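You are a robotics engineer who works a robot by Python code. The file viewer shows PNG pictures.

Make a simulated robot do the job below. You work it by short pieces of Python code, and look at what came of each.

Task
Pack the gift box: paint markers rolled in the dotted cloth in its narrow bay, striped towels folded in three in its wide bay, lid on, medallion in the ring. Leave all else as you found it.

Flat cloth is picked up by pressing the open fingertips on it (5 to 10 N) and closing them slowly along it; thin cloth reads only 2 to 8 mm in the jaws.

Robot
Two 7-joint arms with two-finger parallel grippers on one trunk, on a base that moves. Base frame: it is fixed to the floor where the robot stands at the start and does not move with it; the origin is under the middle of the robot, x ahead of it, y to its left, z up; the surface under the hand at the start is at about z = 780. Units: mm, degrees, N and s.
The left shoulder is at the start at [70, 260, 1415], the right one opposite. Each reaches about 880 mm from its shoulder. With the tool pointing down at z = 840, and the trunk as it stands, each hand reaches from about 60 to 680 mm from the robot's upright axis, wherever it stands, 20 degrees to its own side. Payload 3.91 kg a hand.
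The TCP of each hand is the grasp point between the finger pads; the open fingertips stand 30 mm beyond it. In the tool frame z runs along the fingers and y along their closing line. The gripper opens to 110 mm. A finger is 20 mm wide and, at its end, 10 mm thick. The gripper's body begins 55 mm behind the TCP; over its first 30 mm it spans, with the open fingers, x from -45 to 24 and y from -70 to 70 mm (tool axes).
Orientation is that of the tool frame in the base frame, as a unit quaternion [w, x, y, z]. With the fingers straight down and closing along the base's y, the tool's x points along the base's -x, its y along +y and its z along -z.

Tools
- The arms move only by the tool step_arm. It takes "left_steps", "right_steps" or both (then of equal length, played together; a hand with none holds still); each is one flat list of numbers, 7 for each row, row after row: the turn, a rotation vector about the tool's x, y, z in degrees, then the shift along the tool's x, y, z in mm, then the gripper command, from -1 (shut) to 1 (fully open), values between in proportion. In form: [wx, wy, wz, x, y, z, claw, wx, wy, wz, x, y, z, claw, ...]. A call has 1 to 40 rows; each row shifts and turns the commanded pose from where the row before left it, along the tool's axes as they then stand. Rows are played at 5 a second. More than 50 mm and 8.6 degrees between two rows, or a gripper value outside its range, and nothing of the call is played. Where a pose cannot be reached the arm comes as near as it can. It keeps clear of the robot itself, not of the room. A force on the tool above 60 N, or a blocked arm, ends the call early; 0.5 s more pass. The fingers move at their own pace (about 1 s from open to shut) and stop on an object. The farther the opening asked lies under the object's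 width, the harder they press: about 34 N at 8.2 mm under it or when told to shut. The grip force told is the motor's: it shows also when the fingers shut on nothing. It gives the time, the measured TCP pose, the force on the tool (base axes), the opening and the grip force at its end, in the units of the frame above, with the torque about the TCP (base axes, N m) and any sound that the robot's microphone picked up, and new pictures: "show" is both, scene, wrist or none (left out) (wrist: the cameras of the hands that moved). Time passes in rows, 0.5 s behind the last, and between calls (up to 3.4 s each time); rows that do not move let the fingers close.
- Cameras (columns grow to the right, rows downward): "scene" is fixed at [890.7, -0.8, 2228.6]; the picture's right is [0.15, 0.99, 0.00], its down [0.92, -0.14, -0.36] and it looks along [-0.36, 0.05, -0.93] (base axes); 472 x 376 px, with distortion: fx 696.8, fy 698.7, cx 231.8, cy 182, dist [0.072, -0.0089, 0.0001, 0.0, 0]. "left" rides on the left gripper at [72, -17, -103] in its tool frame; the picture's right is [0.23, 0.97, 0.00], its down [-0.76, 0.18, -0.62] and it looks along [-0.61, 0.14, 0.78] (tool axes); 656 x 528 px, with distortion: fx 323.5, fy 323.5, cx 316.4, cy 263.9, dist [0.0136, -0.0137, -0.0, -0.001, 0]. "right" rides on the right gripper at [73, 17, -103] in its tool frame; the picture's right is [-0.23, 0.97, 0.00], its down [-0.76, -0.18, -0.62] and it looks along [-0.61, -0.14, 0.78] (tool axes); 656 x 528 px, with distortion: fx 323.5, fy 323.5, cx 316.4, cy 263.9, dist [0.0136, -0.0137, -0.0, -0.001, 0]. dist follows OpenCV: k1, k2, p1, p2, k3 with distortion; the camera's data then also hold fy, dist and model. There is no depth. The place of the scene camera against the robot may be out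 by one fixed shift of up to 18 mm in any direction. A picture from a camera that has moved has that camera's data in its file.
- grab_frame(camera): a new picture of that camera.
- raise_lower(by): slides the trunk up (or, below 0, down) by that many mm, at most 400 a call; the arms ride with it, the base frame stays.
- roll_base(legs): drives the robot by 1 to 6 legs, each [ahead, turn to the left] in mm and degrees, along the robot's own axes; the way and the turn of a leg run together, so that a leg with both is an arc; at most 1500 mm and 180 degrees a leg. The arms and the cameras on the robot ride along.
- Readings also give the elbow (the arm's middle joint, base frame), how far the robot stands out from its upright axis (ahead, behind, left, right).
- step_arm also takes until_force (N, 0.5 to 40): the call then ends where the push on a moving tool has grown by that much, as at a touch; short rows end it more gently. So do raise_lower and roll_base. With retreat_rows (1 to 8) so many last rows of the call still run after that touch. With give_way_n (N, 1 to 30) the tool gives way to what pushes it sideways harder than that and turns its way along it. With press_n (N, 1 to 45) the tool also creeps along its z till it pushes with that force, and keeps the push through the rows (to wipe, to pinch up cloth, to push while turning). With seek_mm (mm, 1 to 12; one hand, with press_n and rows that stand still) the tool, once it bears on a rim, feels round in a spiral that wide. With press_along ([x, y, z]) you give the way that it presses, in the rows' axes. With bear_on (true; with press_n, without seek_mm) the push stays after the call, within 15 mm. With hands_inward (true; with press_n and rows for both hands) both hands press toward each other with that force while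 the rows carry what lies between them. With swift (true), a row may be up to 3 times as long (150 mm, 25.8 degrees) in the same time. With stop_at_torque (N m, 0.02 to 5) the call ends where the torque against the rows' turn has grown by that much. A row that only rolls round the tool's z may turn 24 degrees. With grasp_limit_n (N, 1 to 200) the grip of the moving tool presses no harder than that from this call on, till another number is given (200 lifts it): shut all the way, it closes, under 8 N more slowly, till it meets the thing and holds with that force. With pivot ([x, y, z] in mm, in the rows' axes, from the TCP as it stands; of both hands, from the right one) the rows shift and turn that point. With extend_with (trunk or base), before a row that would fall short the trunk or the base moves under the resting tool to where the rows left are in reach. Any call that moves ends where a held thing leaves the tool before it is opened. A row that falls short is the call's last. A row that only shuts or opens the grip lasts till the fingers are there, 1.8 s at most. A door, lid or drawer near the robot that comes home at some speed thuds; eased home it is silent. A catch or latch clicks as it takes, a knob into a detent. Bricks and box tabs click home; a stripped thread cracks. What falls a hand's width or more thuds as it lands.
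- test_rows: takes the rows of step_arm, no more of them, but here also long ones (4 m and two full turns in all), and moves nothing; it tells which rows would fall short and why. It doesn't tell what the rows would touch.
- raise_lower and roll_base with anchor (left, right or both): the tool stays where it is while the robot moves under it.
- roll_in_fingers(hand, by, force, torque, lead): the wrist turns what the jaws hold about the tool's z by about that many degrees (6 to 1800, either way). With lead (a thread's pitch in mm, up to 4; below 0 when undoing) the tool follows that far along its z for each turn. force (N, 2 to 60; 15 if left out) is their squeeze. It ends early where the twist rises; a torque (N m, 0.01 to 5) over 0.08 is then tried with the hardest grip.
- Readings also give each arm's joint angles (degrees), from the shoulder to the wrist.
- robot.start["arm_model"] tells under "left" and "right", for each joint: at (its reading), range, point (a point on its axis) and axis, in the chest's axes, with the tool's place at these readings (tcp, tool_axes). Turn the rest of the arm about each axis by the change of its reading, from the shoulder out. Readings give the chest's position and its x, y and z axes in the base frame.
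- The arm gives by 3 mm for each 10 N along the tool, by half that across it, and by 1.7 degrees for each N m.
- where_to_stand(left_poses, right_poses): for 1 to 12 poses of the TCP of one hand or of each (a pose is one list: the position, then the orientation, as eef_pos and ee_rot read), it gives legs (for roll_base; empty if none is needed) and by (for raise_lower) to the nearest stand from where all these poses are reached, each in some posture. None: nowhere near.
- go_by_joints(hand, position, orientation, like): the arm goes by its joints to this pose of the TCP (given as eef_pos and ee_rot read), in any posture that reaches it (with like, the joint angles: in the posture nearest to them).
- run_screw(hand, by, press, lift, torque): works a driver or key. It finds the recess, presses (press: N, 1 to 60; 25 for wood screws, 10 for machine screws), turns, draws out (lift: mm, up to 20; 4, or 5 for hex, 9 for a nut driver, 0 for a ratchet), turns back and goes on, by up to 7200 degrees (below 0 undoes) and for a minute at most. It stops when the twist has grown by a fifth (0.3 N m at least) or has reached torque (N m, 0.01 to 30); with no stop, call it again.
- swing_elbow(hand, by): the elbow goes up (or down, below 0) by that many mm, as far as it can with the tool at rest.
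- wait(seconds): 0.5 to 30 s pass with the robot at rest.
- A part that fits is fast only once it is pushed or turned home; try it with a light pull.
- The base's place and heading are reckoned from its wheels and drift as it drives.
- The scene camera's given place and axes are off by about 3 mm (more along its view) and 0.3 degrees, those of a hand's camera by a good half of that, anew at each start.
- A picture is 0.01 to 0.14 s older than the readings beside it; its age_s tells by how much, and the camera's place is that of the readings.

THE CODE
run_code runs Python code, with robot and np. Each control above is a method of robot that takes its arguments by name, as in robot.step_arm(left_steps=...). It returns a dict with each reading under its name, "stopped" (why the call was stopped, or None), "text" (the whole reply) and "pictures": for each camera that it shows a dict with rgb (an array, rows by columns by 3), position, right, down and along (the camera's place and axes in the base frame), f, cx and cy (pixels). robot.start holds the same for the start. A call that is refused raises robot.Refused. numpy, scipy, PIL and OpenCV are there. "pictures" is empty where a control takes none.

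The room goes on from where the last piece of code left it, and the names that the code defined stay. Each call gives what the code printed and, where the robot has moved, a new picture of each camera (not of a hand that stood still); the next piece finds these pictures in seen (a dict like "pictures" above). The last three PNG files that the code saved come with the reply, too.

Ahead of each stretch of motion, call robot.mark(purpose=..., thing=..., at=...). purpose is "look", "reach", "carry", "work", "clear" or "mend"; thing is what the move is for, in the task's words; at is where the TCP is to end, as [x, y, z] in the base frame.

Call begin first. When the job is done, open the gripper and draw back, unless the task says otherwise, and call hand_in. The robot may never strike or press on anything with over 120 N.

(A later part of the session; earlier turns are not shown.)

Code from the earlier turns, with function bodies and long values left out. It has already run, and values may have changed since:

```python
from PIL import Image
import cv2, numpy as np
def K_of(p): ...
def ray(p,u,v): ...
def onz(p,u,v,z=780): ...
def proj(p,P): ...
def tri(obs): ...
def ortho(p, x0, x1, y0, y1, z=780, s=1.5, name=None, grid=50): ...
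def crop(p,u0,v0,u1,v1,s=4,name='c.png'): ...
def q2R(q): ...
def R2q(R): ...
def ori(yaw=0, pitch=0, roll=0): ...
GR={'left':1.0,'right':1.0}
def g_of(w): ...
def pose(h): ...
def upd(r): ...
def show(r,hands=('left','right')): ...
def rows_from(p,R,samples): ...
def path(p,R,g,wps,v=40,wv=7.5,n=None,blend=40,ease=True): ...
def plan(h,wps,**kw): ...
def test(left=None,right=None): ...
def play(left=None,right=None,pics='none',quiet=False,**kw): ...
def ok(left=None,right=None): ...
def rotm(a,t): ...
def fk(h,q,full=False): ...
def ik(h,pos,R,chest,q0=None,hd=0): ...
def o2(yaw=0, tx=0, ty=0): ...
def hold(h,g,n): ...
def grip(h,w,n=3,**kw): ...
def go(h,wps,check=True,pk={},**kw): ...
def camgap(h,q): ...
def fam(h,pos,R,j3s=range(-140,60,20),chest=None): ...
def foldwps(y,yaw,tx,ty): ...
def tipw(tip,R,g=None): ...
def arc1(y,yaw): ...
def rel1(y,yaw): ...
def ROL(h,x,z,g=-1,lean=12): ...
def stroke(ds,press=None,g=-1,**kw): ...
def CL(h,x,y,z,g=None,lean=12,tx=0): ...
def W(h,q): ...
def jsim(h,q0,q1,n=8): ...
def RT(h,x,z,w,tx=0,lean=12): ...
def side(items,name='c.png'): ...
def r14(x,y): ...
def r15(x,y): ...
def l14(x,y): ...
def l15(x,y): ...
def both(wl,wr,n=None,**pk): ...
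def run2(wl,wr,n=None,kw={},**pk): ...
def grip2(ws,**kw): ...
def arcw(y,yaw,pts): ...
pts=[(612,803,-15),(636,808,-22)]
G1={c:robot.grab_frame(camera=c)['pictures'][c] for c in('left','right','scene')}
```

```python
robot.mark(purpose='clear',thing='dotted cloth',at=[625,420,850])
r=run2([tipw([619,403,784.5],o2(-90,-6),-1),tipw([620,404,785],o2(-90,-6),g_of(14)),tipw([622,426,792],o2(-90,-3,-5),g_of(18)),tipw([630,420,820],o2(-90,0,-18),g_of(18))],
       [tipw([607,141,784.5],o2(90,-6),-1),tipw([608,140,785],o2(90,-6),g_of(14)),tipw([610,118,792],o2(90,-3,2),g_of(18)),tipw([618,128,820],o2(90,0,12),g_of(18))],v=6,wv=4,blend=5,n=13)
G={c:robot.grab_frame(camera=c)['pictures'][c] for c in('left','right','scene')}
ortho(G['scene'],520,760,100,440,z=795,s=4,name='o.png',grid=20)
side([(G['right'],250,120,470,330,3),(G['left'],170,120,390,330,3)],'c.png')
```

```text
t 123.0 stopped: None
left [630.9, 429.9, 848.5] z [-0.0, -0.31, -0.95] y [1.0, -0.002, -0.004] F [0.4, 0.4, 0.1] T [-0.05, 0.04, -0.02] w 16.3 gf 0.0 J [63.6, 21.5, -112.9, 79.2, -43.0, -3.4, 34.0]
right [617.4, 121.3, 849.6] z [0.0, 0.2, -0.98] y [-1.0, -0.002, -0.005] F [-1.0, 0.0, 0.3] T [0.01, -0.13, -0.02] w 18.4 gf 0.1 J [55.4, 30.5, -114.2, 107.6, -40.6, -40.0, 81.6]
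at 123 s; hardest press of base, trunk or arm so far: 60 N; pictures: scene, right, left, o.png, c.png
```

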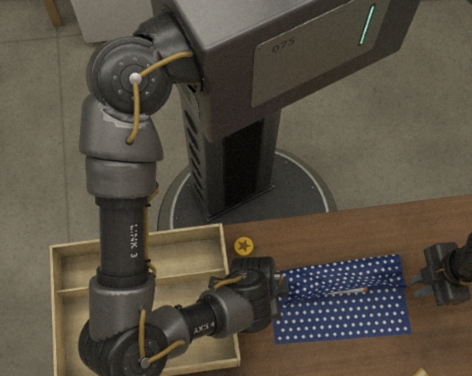

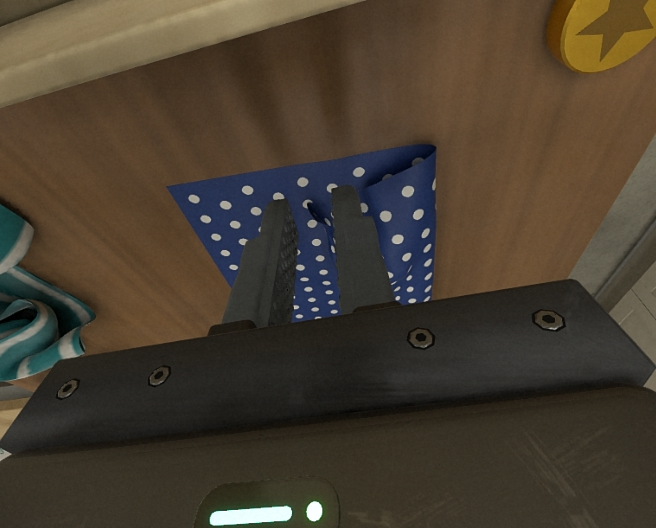

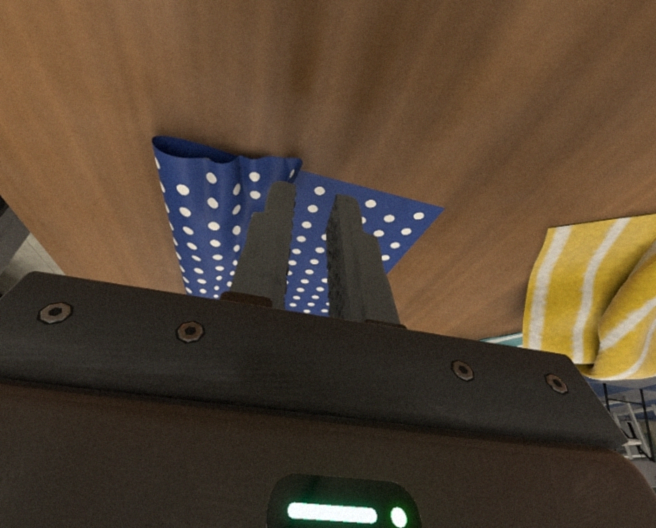

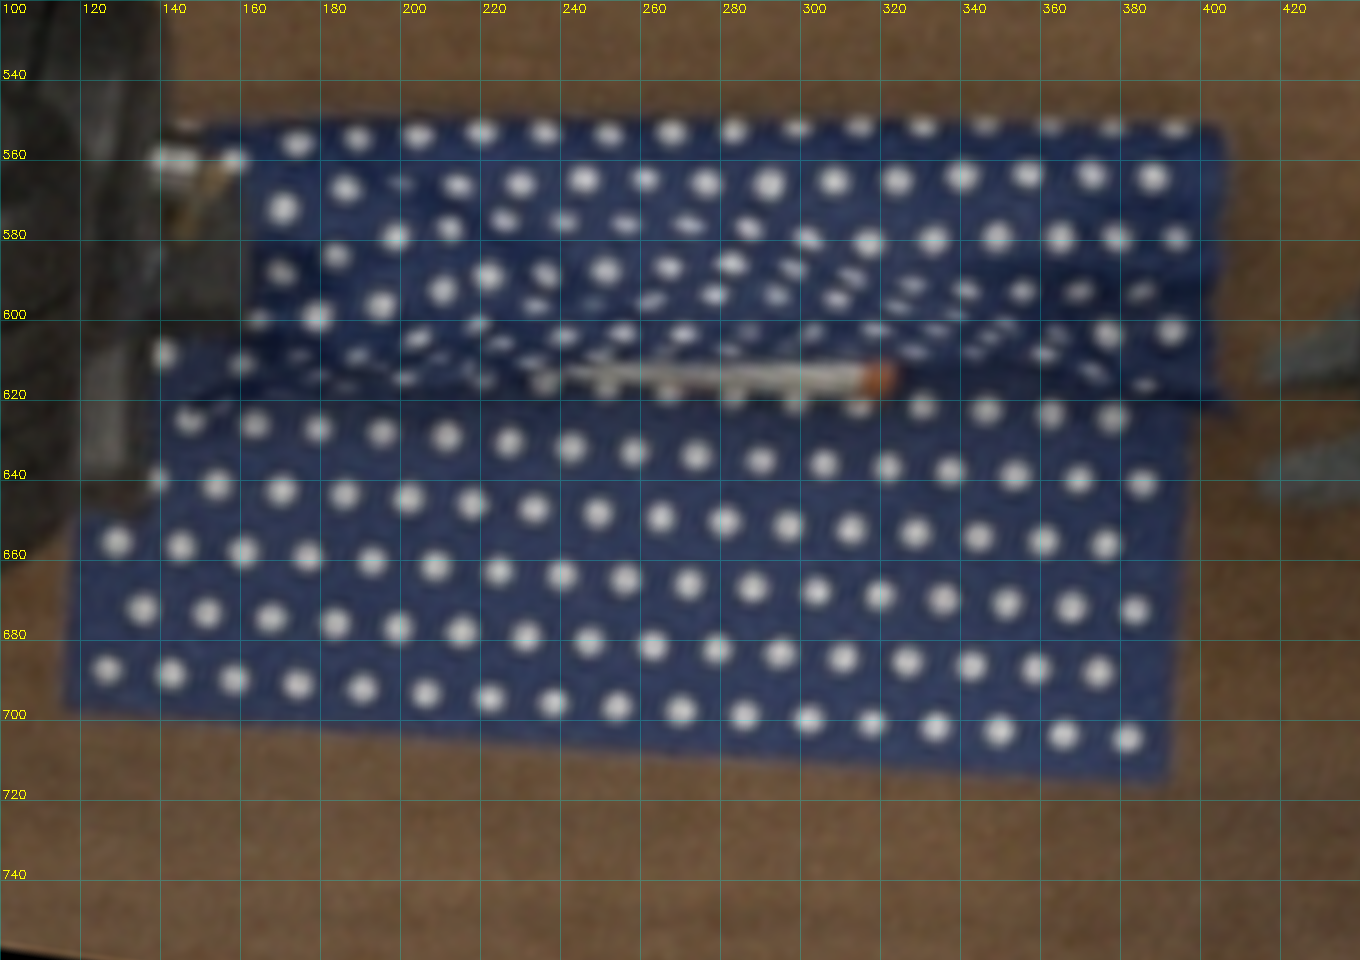

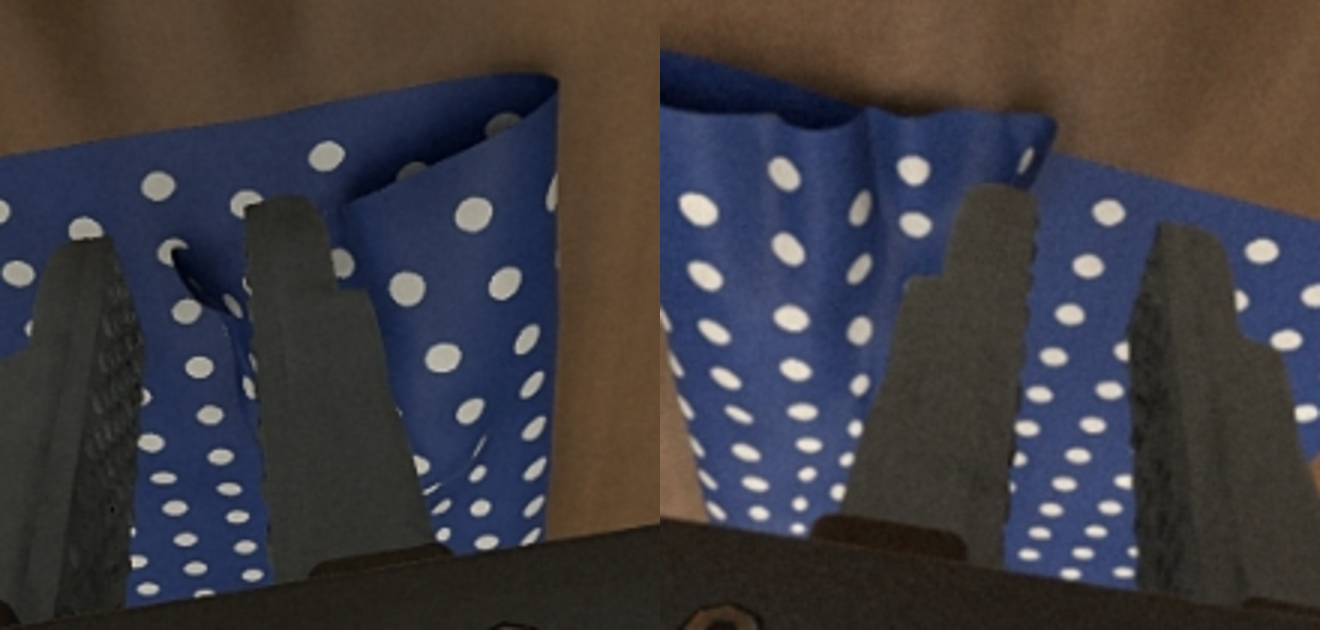

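```python
def dots(p,box,thr=110):
    u0,v0,u1,v1=box;im=p['rgb'][v0:v1,u0:u1].astype(np.float32)
    m=((im[...,0]>thr*0.8)&(im[...,1]>thr*0.8)&(im[...,2]>thr*0.75)&(np.abs(im[...,0]-im[...,2])<38)).astype(np.uint8)
    n,lab,st,c=cv2.connectedComponentsWithStats(m)
    return [(c[i][0]+u0,c[i][1]+v0) for i in range(1,n) if 3<st[i,4]<200]
def ony(p,u,v,y):
    o,d=ray(p,u,v);return o+d*(y-o[1])/d[1]
Lx=G['left']
rowsL={'6':[(698,208),(705,275),(712,331),(726,377),(738,413),(743,451),(755,484),(761,513)],
 '5':[(785,173),(788,248),(791,318),(795,371),(801,412),(807,445),(806,475),(803,503),(800,527)],
 '4':[(860,208),(859,267),(859,330),(859,384),(856,428),(847,459),(838,492)]}
print(onz(Lx,300,163,790),onz(Lx,153,141,790),onz(Lx,443,209,781))
for k,pts in rowsL.items():
    y0={'6':392,'5':400,'4':392}[k]
    print(k,[np.round(ony(Lx,170+(x-660)/3,120+y/3,y0-16.2*i)[[0,2]]).tolist() for i,(x,y) in enumerate(pts)])
crop(Lx,140,120,320,310,6,'c.png');crop(G['right'],290,130,450,325,6,'c2.png')
```

```text
[619.9 421.9 790. ] [547.3 415.  790. ] [710.4 404.6 781. ]
6 [[561.0, 796.0], [560.0, 798.0], [560.0, 799.0], [562.0, 799.0], [562.0, 798.0], [562.0, 799.0], [564.0, 799.0], [565.0, 799.0]]
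5 [[575.0, 791.0], [576.0, 794.0], [576.0, 798.0], [577.0, 800.0], [578.0, 800.0], [578.0, 799.0], [577.0, 798.0], [576.0, 798.0], [574.0, 797.0]]
4 [[588.0, 788.0], [588.0, 788.0], [589.0, 792.0], [590.0, 795.0], [590.0, 796.0], [587.0, 796.0], [585.0, 797.0]]
at 123 s; hardest press of base, trunk or arm so far: 60 N; pictures: c.png, c2.png
```

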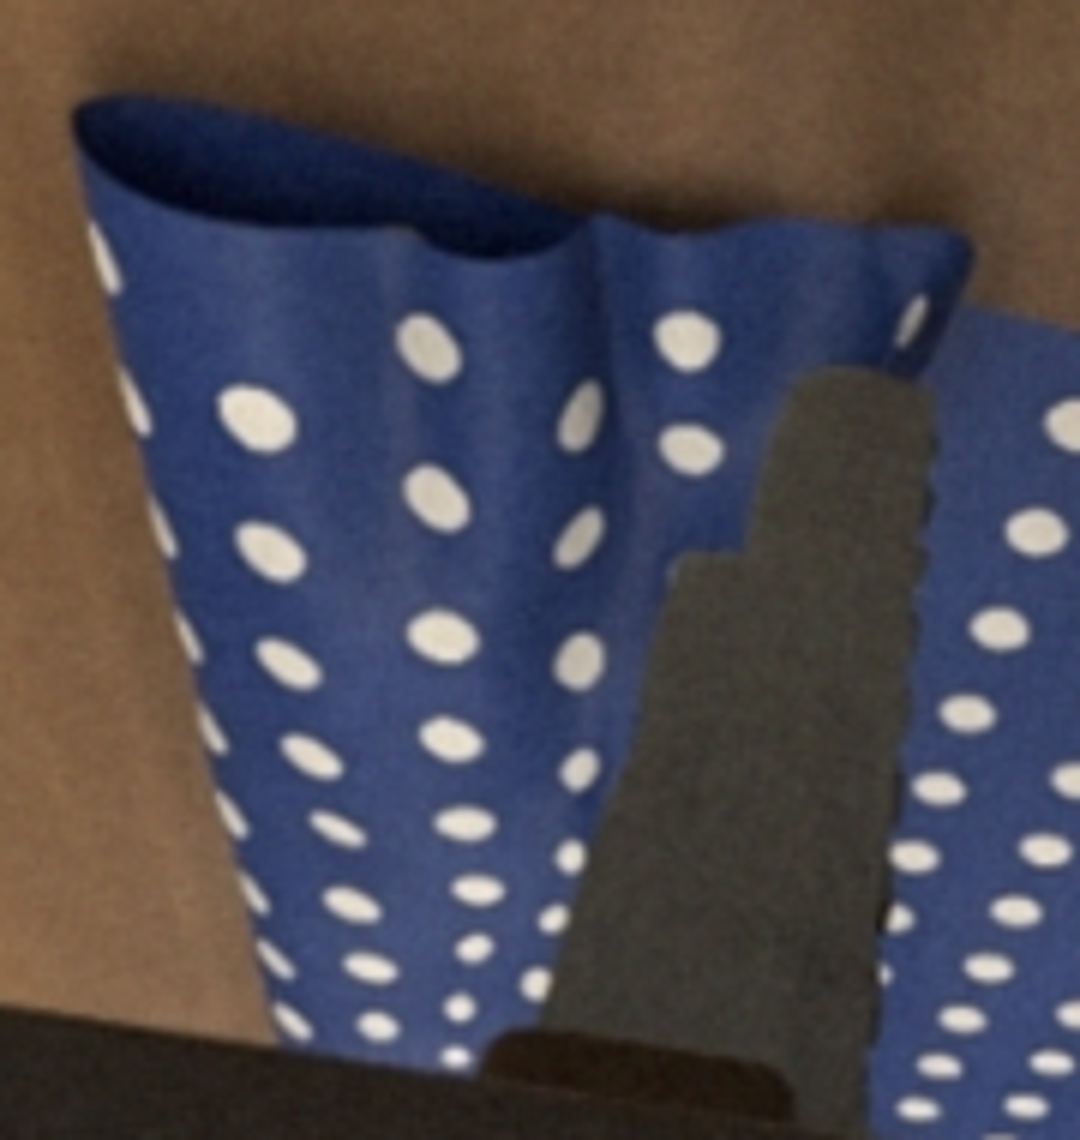

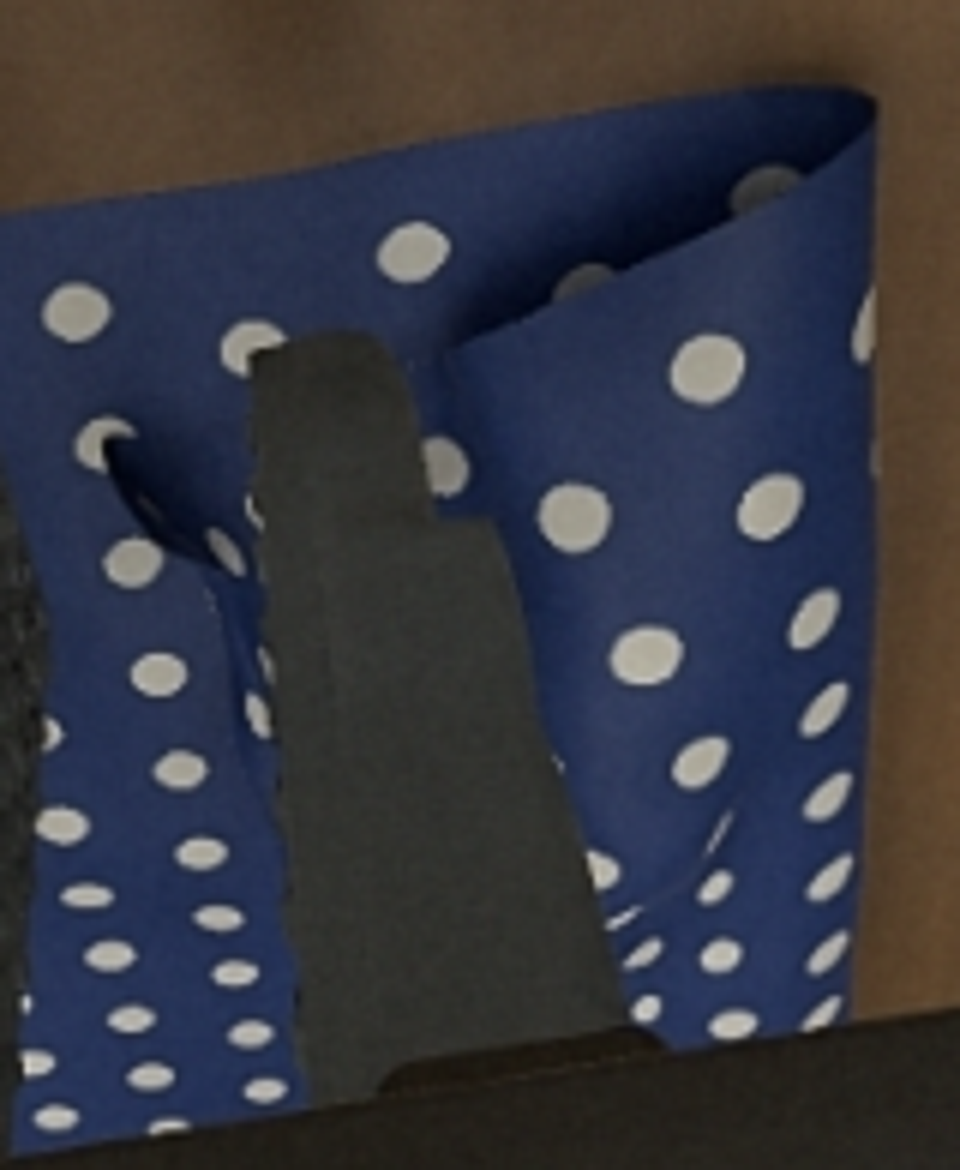

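```python
def RT(h,x,z,w=0,tx=0,lean=12,yc=259):
    return tipw([x,yc-46 if h=='right' else yc+46,z],o2(90 if h=='right' else -90,tx,lean if h=='right' else -lean),g_of(w))
robot.mark(purpose='reach',thing='dotted cloth',at=[570,311,850])
r=run2([tipw([615,370,838],o2(-90,0,-15),g_of(8)),RT('left',570,832),RT('left',570,820)],[tipw([605,160,838],o2(90,0,12),g_of(8)),RT('right',570,832),RT('right',570,820)],v=25,blend=15)
G={c:robot.grab_frame(camera=c)['pictures'][c] for c in('left','right','scene')}
side([(G['right'],160,0,420,330,3),(G['left'],220,0,480,330,3)],'c.png')
print(r['left_elbow'],r['right_elbow'])
```

```text
t 125.1 stopped: None
left [569.7, 310.7, 848.9] z [0.0, -0.21, -0.98] y [1.0, 0.0, 0.004] F [0.4, 0.0, -0.1] T [0.0, 0.05, -0.01] w 0.0 gf 26.4 J [59.6, 11.0, -113.7, 92.3, -49.4, -24.4, 53.5]
right [570.0, 206.5, 849.1] z [0.0, 0.21, -0.98] y [-1.0, -0.003, -0.002] F [-0.8, -0.9, 0.1] T [0.12, -0.11, -0.02] w 0.0 gf 25.4 J [54.2, 15.4, -112.7, 102.8, -49.2, -43.0, 95.2]
[515.0, 574.0, 1212.0] [719.0, -31.0, 1186.0]
at 125 s; hardest press of base, trunk or arm so far: 60 N; pictures: scene, right, left, c.png
```

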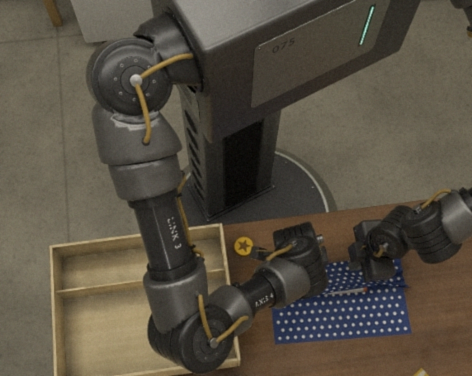

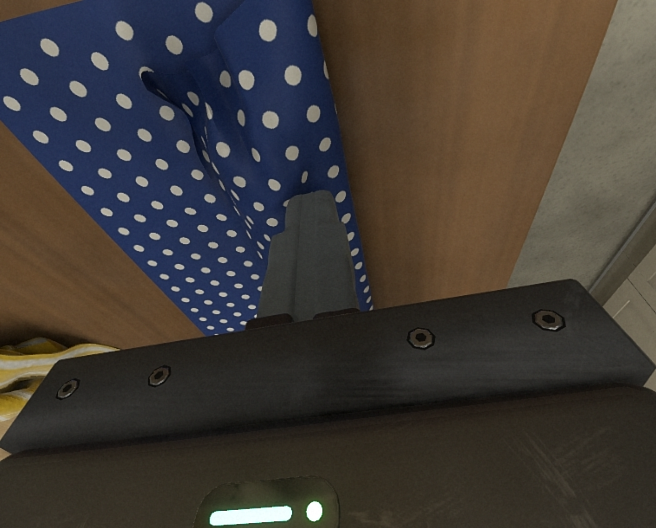

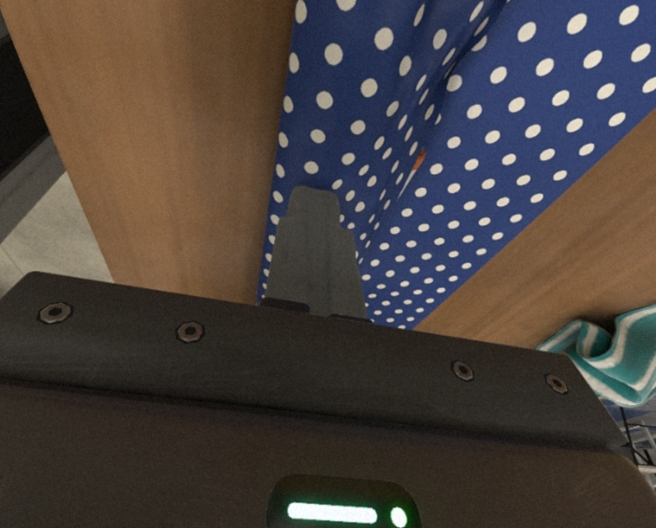

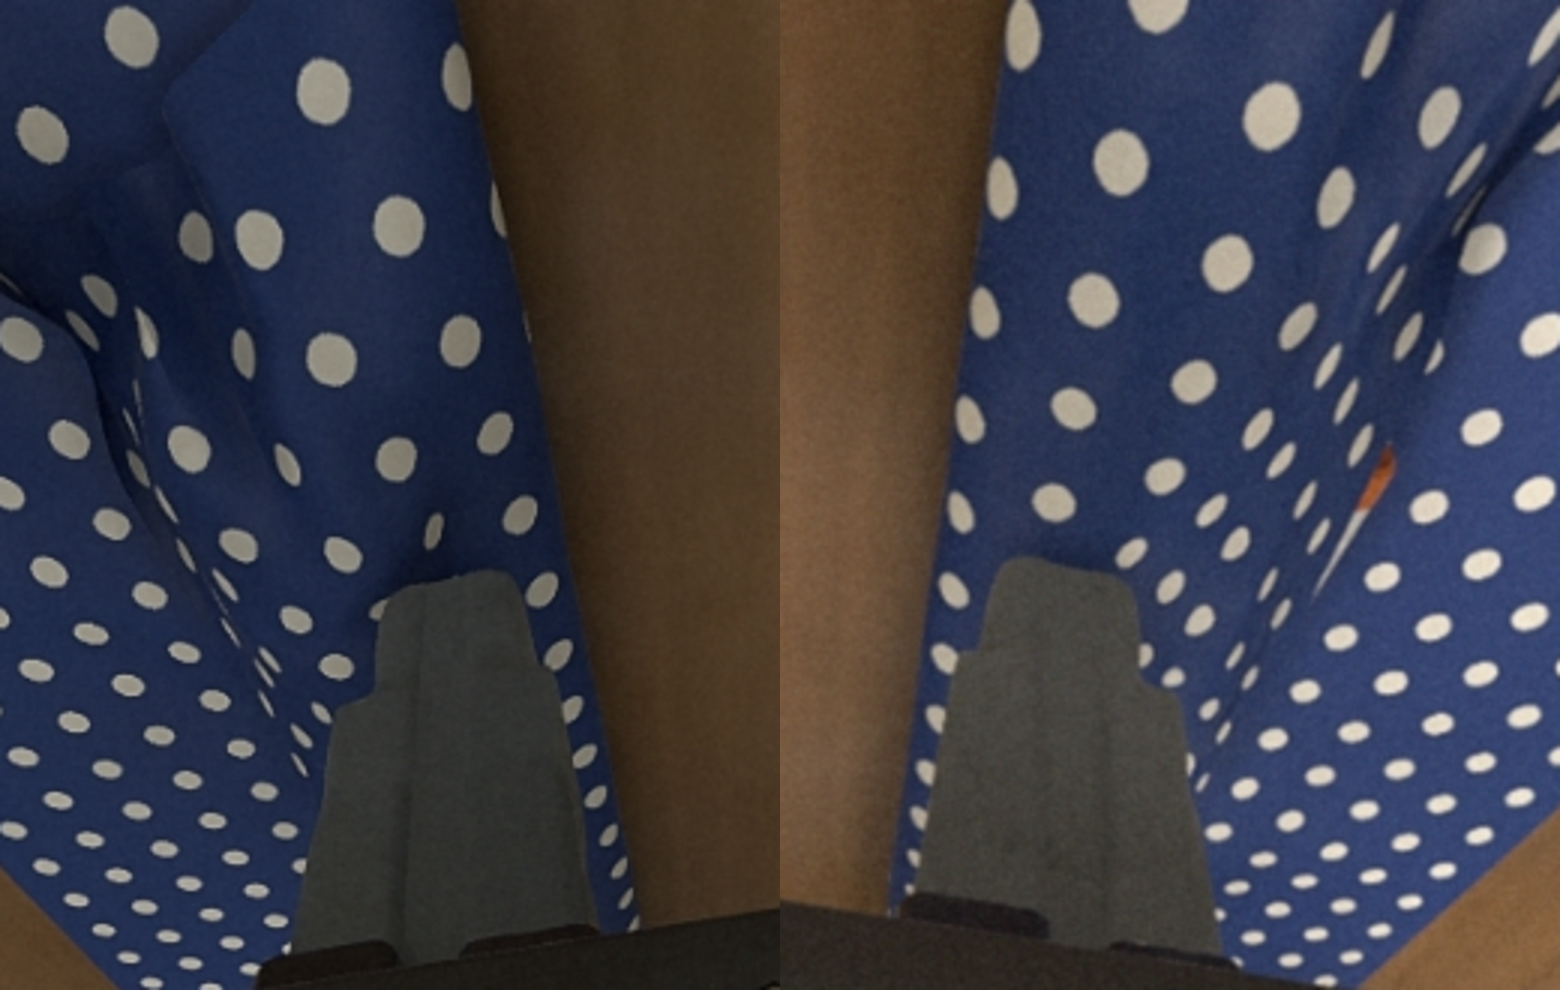

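```python
Ln=G['left']
cur={'6':[(1121,162),(1093,300),(1073,408),(1053,502)],'5':[(1272,116),(1227,263),(1194,382),(1164,476),(1131,552)]}
for k in cur:
  for off in (0,1,2,3,4):
    out=[]
    for i,(x,y) in enumerate(cur[k]):
        if i+off<len(rowsL[k]):
            a,b=rowsL[k][i+off];X,res=tri([(Ln,220+(x-780)/3,y/3),(Lx,170+(a-660)/3,120+b/3)]);out.append(np.round(np.r_[X,res[0]],1).tolist())
    print(k,off,out)
```

```text
6 0 [[556.9, 359.6, 772.9, 8.8], [557.4, 342.0, 777.2, 8.8], [558.2, 326.6, 781.7, 8.7], [559.2, 308.6, 782.2, 8.1]]
6 1 [[559.6, 361.5, 789.1, 4.0], [559.9, 344.9, 791.4, 4.2], [561.1, 328.7, 792.0, 3.9], [561.8, 310.7, 790.5, 3.9]]
6 2 [[561.9, 363.6, 802.5, 0.3], [562.7, 347.0, 801.9, 0.1], [563.6, 331.1, 800.6, 0.2], [563.8, 315.8, 801.8, 0.3]]
6 3 [[564.4, 365.1, 812.3, 3.3], [564.9, 349.1, 810.2, 3.1], [565.4, 335.3, 811.3, 2.8], [566.3, 319.5, 810.3, 3.2]]
6 4 [[566.4, 366.4, 820.0, 6.0], [566.6, 352.3, 819.9, 5.6], [567.6, 338.4, 819.3, 5.9], [567.9, 323.8, 818.6, 5.7]]
5 0 [[575.6, 369.8, 768.7, 10.0], [575.8, 351.1, 773.0, 9.5], [576.4, 334.6, 779.6, 8.5], [576.8, 318.8, 783.3, 7.6], [576.7, 301.3, 783.1, 6.4]]
5 1 [[576.7, 370.5, 785.8, 4.7], [577.0, 353.6, 790.3, 4.0], [577.6, 337.7, 793.1, 3.8], [578.2, 321.8, 793.7, 3.4], [578.1, 304.6, 792.0, 2.7]]
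5 2 [[577.6, 371.9, 801.8, 0.1], [578.0, 356.1, 803.2, 0.0], [578.8, 340.3, 803.2, 0.2], [579.3, 324.6, 802.1, 0.2], [578.5, 309.7, 801.9, 0.0]]
5 3 [[578.5, 373.3, 813.4, 3.2], [579.0, 358.0, 812.6, 3.1], [579.8, 342.7, 811.2, 2.7], [579.6, 328.7, 811.1, 2.1], [578.6, 315.0, 811.2, 2.1]]
5 4 [[579.4, 374.4, 821.9, 5.8], [580.0, 359.8, 820.0, 5.5], [580.0, 345.8, 819.3, 4.6], [579.6, 332.7, 819.4, 3.9], [578.6, 319.6, 819.0, 3.7]]
at 125 s; hardest press of base, trunk or arm so far: 60 N; pictures: none, as the robot has not moved
```

```python
robot.mark(purpose='work',thing='dotted cloth',at=[620,311,832])
r=run2([RT('left',570,806)],[RT('right',570,806)],v=8,blend=5)
r=stroke([0,0,0,0,3,6,7,7,7,7,7,4],press=3)
G={c:robot.grab_frame(camera=c)['pictures'][c] for c in('left','right','scene')}
a=ortho(G['right'],540,720,120,300,z=797,s=4,grid=20);b=ortho(G['left'],540,720,230,410,z=797,s=4,grid=20)
Image.fromarray(np.hstack([a,b])).save('o.png')
```

```text
t 126.3 stopped: None
left [569.8, 311.5, 835.4] z [0.01, -0.21, -0.98] y [1.0, 0.001, 0.007] F [0.5, -0.1, 0.2] T [0.01, 0.06, -0.02] w 0.0 gf 26.7 J [58.2, 10.8, -114.2, 89.7, -47.8, -24.1, 51.2]
right [570.2, 207.3, 835.5] z [0.0, 0.21, -0.98] y [-1.0, -0.001, -0.002] F [-0.9, -0.4, 0.3] T [0.06, -0.12, -0.02] w 0.0 gf 25.2 J [52.8, 15.3, -113.1, 100.1, -46.5, -42.5, 92.0]
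t 129.3 stopped: None
left [618.0, 309.7, 832.0] z [0.0, -0.21, -0.98] y [1.0, 0.0, 0.001] F [0.7, -0.2, 3.0] T [0.06, 0.03, -0.01] w 0.0 gf 26.7 J [59.3, 6.7, -112.5, 78.8, -48.8, -17.2, 47.0]
right [617.8, 207.8, 832.1] z [0.0, 0.21, -0.98] y [-1.0, -0.003, -0.002] F [-0.6, -1.2, 3.4] T [0.04, -0.11, -0.02] w 0.0 gf 24.8 J [54.9, 17.4, -111.5, 95.0, -44.7, -36.1, 86.0]
at 129 s; hardest press of base, trunk or arm so far: 60 N; pictures: scene, right, left, o.png
```

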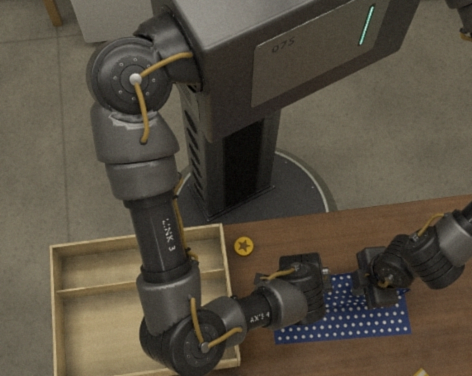

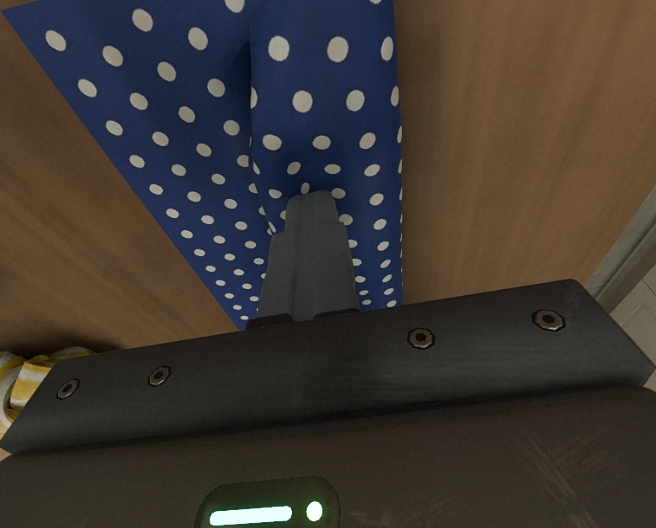

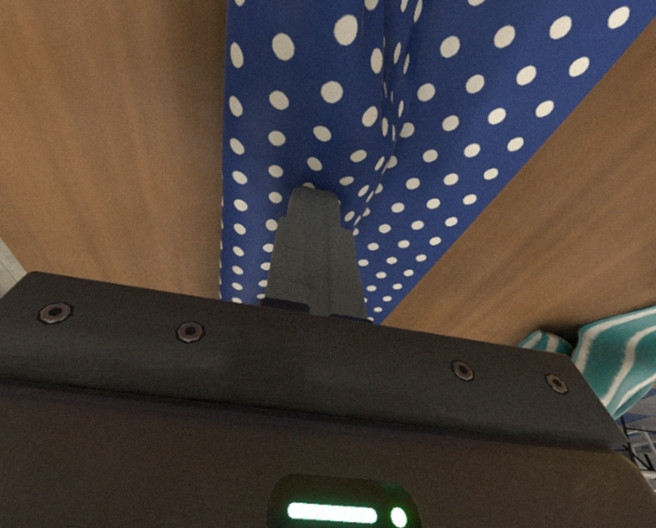

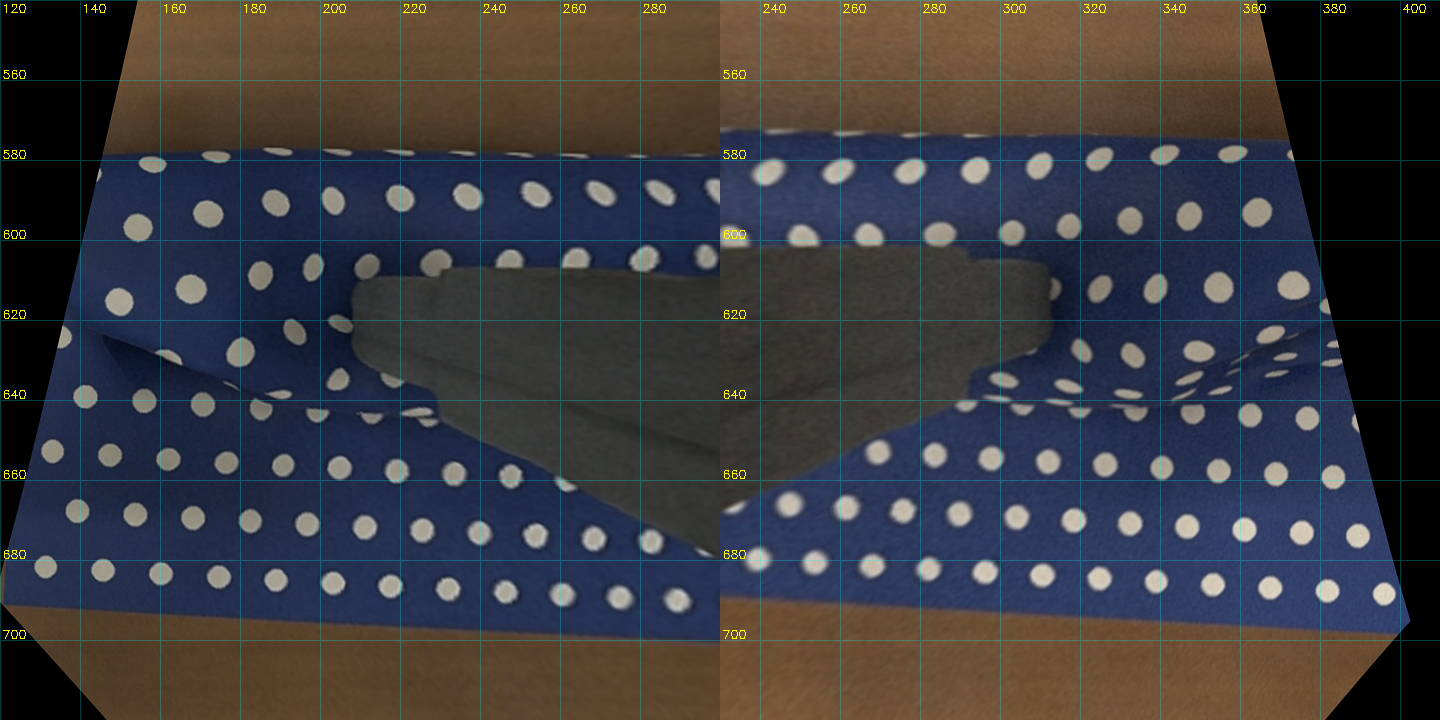

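```python
robot.mark(purpose='work',thing='dotted cloth',at=[652,311,813])
r=run2([RT('left',618,818,0),RT('left',664,818,12,-4),RT('left',664,787,12,-4)],[RT('right',618,818,0),RT('right',664,818,12,-4),RT('right',664,787,12,-4)],v=14,blend=8)
G1={c:robot.grab_frame(camera=c)['pictures'][c] for c in('left','right','scene')}
def spread(ws,ds,press,rot=None):
    L=[];Rr=[]
    for i,(w,d) in enumerate(zip(ws,ds)):
        a=rot[i] if rot else 0
        L+=[a,0,0,0,d,0,g_of(w)];Rr+=[-a,0,0,0,-d,0,g_of(w)]
    r=upd(robot.step_arm(left_steps=L,right_steps=Rr,press_n=press));GR['left']=GR['right']=g_of(ws[-1]);show(r);return r
print(r['left_elbow'],r['right_elbow'])
r=spread([12]*5+[16,20,24,28,32,36,36],[0]*5+[-.5,-2,-2,-2,-2,-2,-1.5],5)
G={c:robot.grab_frame(camera=c)['pictures'][c] for c in('left','right','scene')}
a=ortho(G['right'],530,720,120,300,z=795,s=4,grid=20);b=ortho(G['left'],530,720,230,410,z=795,s=4,grid=20)
Image.fromarray(np.hstack([a,b])).save('o.png')
Image.fromarray(np.hstack([G1['right']['rgb'][:340],G1['left']['rgb'][:340]])).save('c.png')
```

```text
t 131.7 stopped: None
left [666.1, 311.8, 815.0] z [-0.06, -0.21, -0.98] y [0.998, -0.004, -0.065] F [0.2, -0.2, -0.2] T [0.01, 0.03, 0.0] w 12.9 gf 0.0 J [59.0, -1.1, -112.5, 58.0, -51.0, -4.0, 39.2]
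right [666.6, 206.2, 815.6] z [-0.07, 0.21, -0.97] y [-0.997, -0.007, 0.075] F [-0.5, -0.6, 0.7] T [0.07, -0.07, -0.02] w 13.1 gf 0.1 J [56.0, 18.6, -110.4, 84.3, -42.0, -22.5, 77.8]
[543.0, 498.0, 1209.0] [730.0, -48.0, 1199.0]
t 134.6 stopped: None
left [654.9, 310.8, 813.8] z [-0.06, -0.2, -0.98] y [0.998, -0.004, -0.065] F [1.7, -0.1, 4.7] T [0.03, -0.1, -0.02] w 35.9 gf 0.4 J [58.5, 0.0, -112.2, 61.0, -51.0, -6.2, 40.3]
right [654.2, 207.5, 814.2] z [-0.06, 0.22, -0.97] y [-0.998, -0.005, 0.063] F [0.2, -0.5, 3.2] T [0.05, -0.21, -0.02] w 35.9 gf 0.4 J [55.1, 18.3, -110.4, 85.9, -41.8, -25.2, 78.6]
at 135 s; hardest press of base, trunk or arm so far: 60 N; pictures: scene, right, left, o.png, c.png
```

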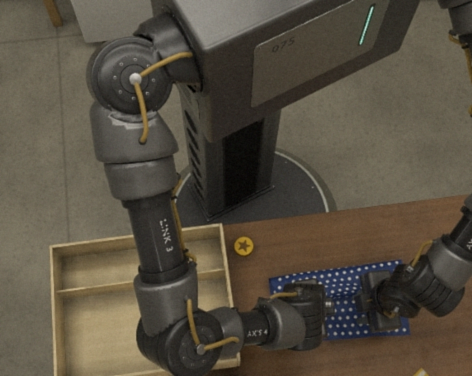

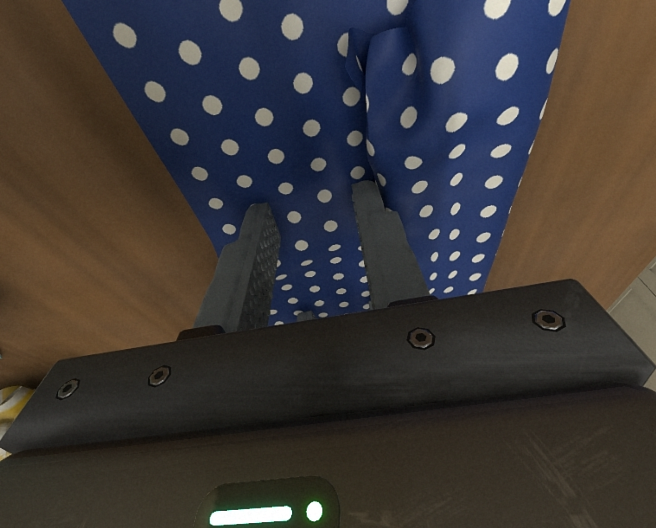

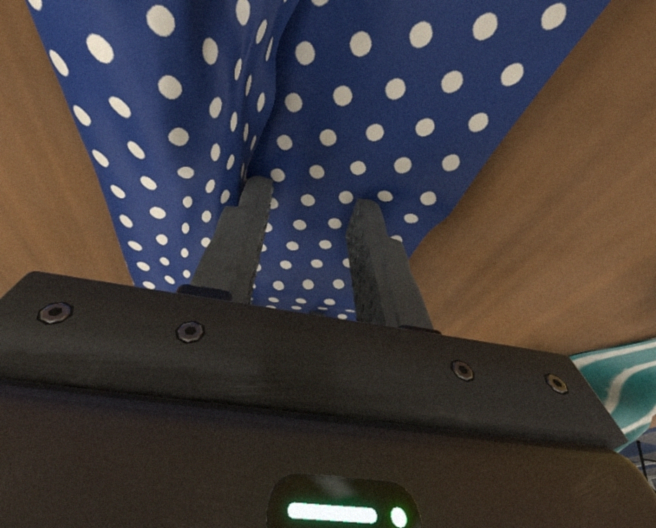

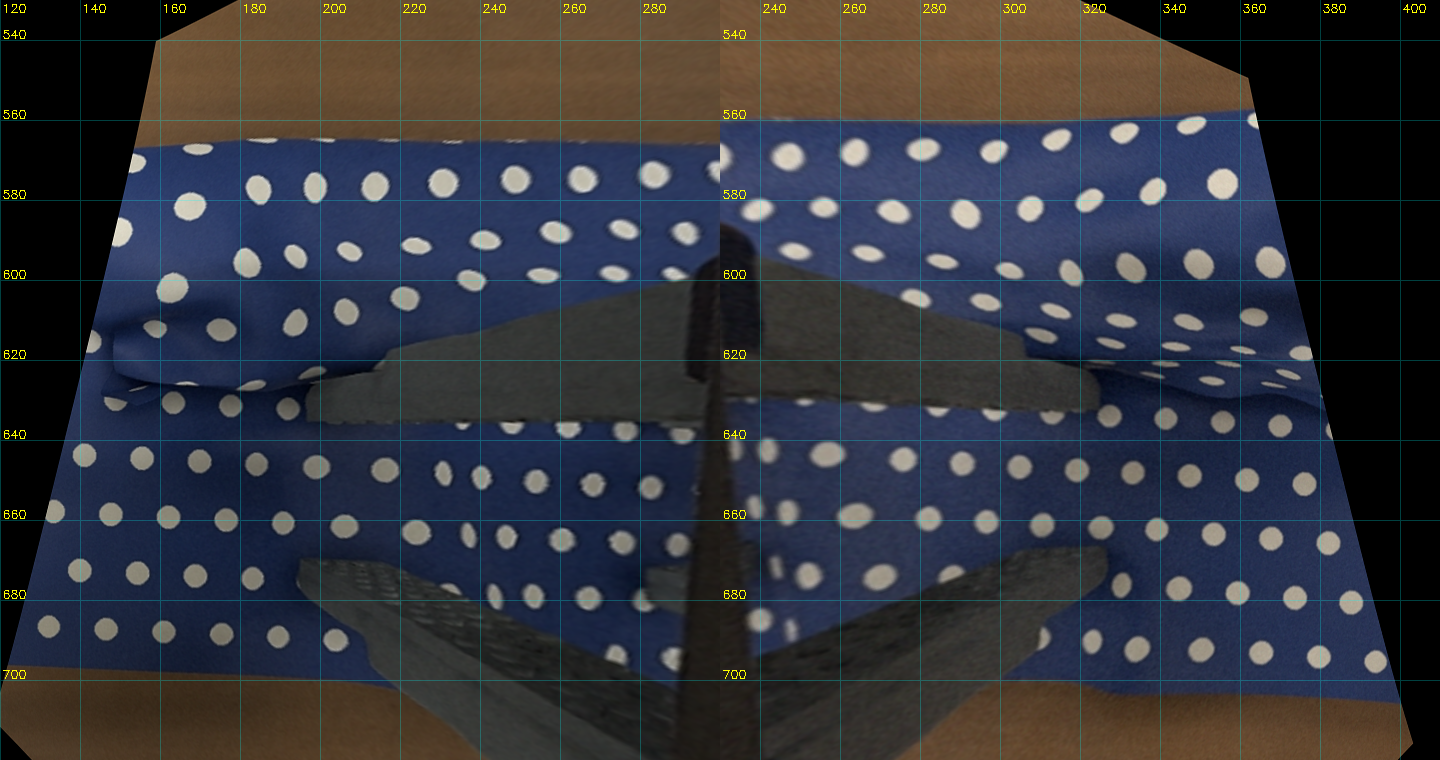

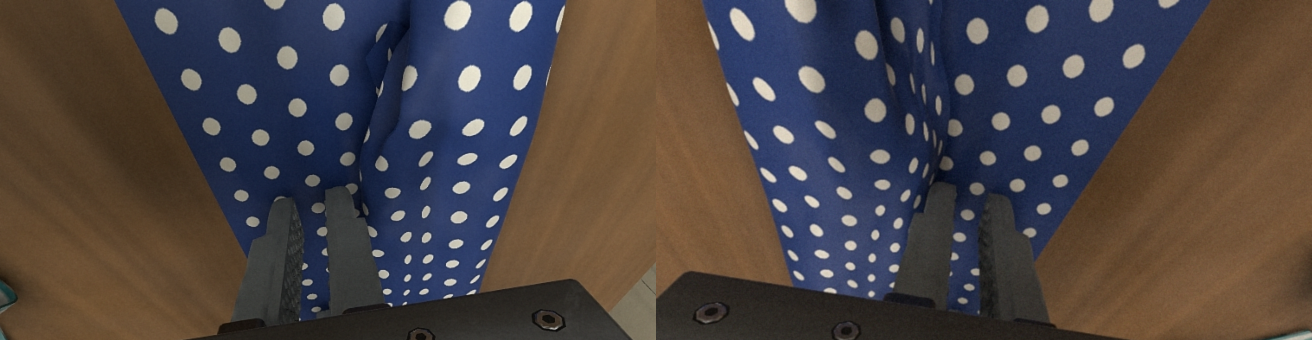

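```python
r=spread([40,44,48,52,56,56],[-.5,-2,-2,-2,-2,-1.5],5,rot=[-.3,-.3,-.3,-.3,0,0])
G={c:robot.grab_frame(camera=c)['pictures'][c] for c in('left','right','scene')}
a=ortho(G['right'],510,720,120,300,z=795,s=4,grid=20);b=ortho(G['left'],510,720,230,410,z=795,s=4,grid=20)
Image.fromarray(np.hstack([a,b])).save('o.png')
```

```text
t 136.3 stopped: None
left [645.3, 310.9, 813.7] z [-0.04, -0.2, -0.98] y [0.999, -0.003, -0.042] F [2.0, -0.7, 4.6] T [0.04, -0.07, -0.03] w 55.7 gf 0.2 J [58.2, 1.9, -111.9, 65.2, -50.0, -9.4, 41.3]
right [644.7, 207.6, 814.2] z [-0.05, 0.21, -0.98] y [-0.999, 0.002, 0.049] F [0.9, -0.5, 5.5] T [0.02, -0.25, -0.02] w 55.4 gf 0.1 J [54.4, 18.2, -110.4, 87.5, -41.8, -28.0, 79.7]
at 136 s; hardest press of base, trunk or arm so far: 60 N; pictures: scene, right, left, o.png
```

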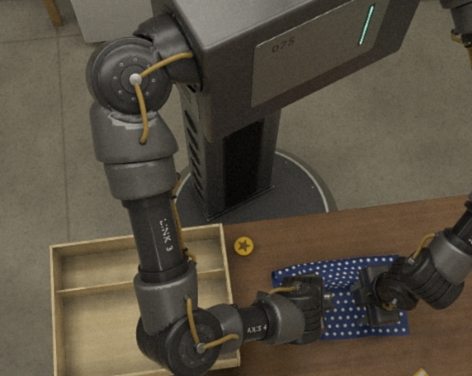

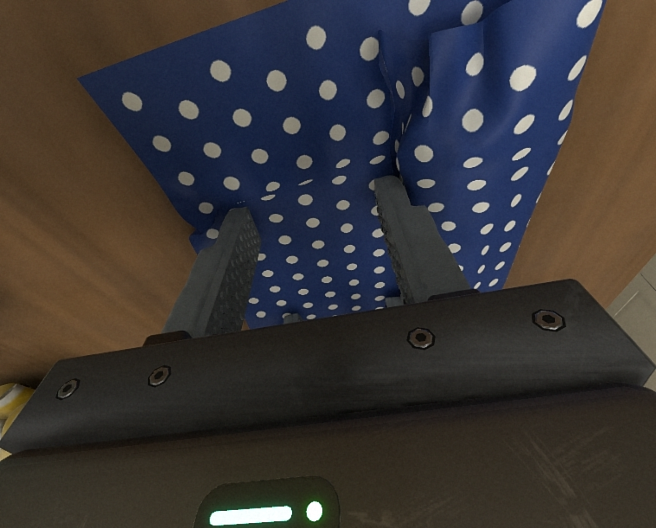

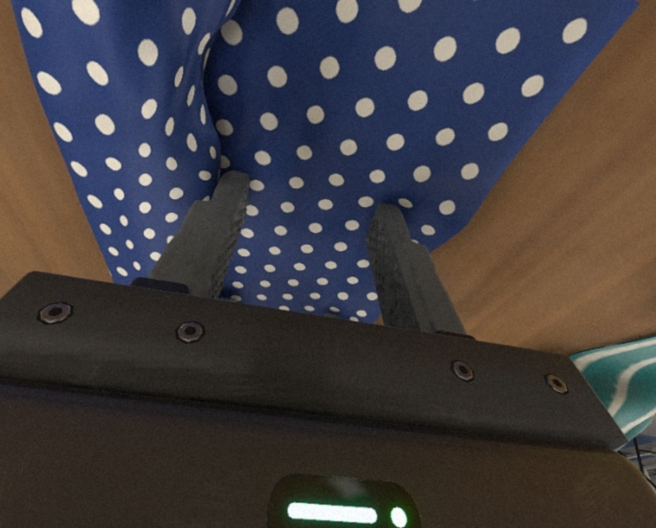

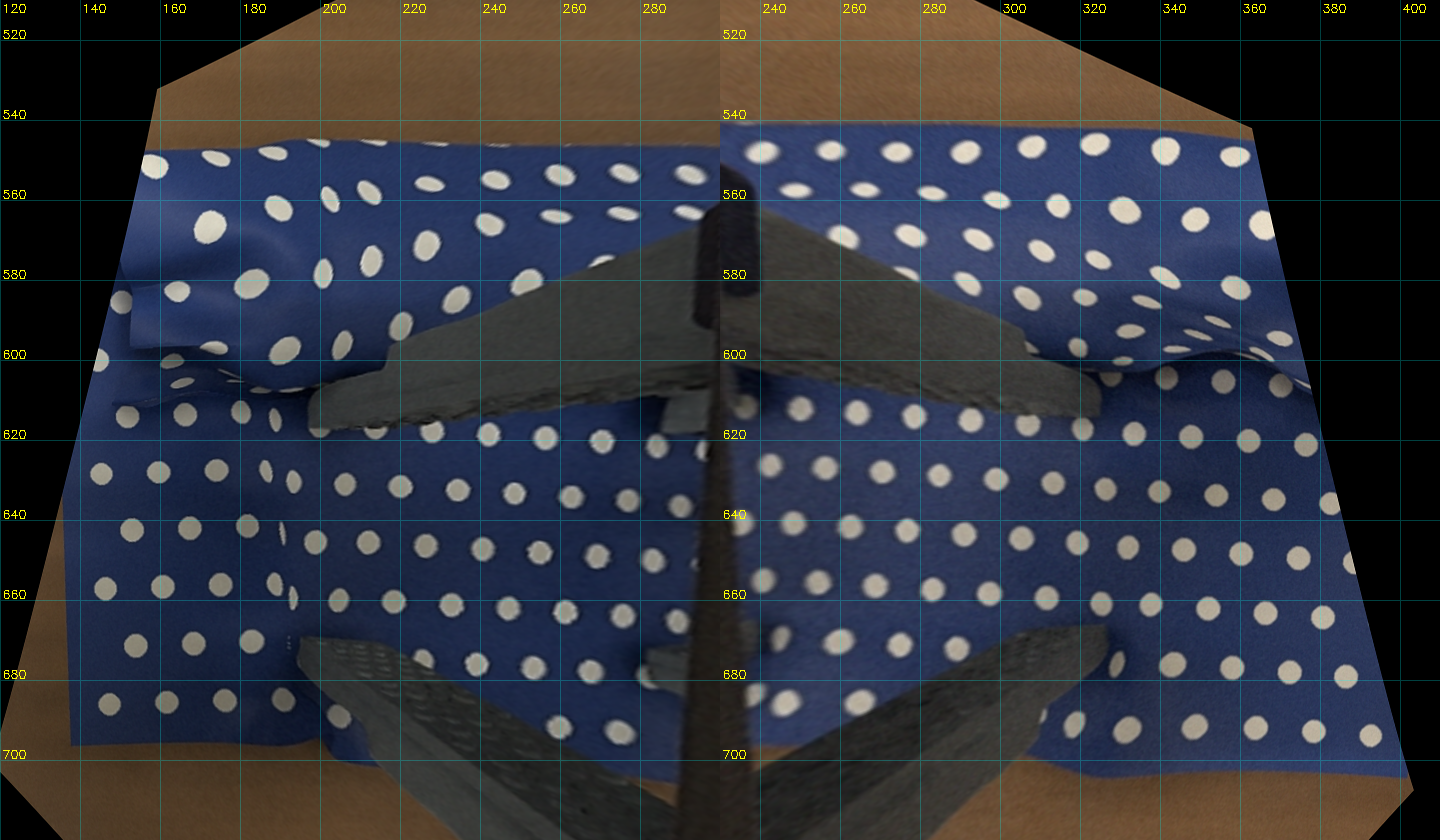

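```python
robot.mark(purpose='work',thing='dotted cloth',at=[636,311,832])
def w1(h): return [RT(h,644,790,54,-2),RT(h,640,822,50,0),RT(h,560,822,0),RT(h,559,808,0)]
r=run2(w1('left'),w1('right'),v=16,blend=10)
G1={c:robot.grab_frame(camera=c)['pictures'][c] for c in('left','right','scene')}
def w2(h,x0,x1,z): return [RT(h,x0,z,0),RT(h,x1,z,0)]
r=run2(w2('left',559,636,801.6),w2('right',559,636,801.6),v=9,blend=2)
G={c:robot.grab_frame(camera=c)['pictures'][c] for c in('left','right','scene')}
a=ortho(G['right'],550,740,120,300,z=795,s=4,grid=20);b=ortho(G['left'],550,740,230,410,z=795,s=4,grid=20)
Image.fromarray(np.hstack([a,b])).save('o.png')
Image.fromarray(np.hstack([G1['right']['rgb'][:340],G1['left']['rgb'][:340]])).save('c.png')
```

```text
t 138.6 stopped: None
left [557.9, 311.6, 835.8] z [-0.01, -0.21, -0.98] y [1.0, 0.002, -0.009] F [0.1, 0.1, 0.3] T [0.0, 0.02, 0.0] w 0.0 gf 26.7 J [56.2, 12.0, -111.3, 91.0, -50.7, -25.9, 50.8]
right [558.2, 206.4, 836.0] z [-0.0, 0.2, -0.98] y [-1.0, -0.002, 0.004] F [-0.9, -0.6, 0.6] T [0.07, -0.12, -0.01] w 0.0 gf 26.5 J [51.2, 15.2, -111.7, 101.0, -48.3, -44.1, 92.9]
t 141.3 stopped: None
left [636.4, 310.8, 832.2] z [0.0, -0.21, -0.98] y [1.0, 0.001, -0.0] F [0.4, -0.4, 2.2] T [0.05, 0.01, 0.0] w 0.0 gf 26.3 J [59.2, 5.5, -110.7, 74.5, -49.9, -15.1, 44.5]
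right [636.4, 206.9, 832.2] z [0.01, 0.21, -0.98] y [-1.0, 0.001, -0.006] F [0.0, -0.7, 3.9] T [0.01, -0.09, -0.01] w 0.0 gf 26.5 J [55.3, 18.6, -110.4, 93.4, -44.2, -34.3, 83.6]
at 141 s; hardest press of base, trunk or arm so far: 60 N; pictures: scene, right, left, o.png, c.png
```

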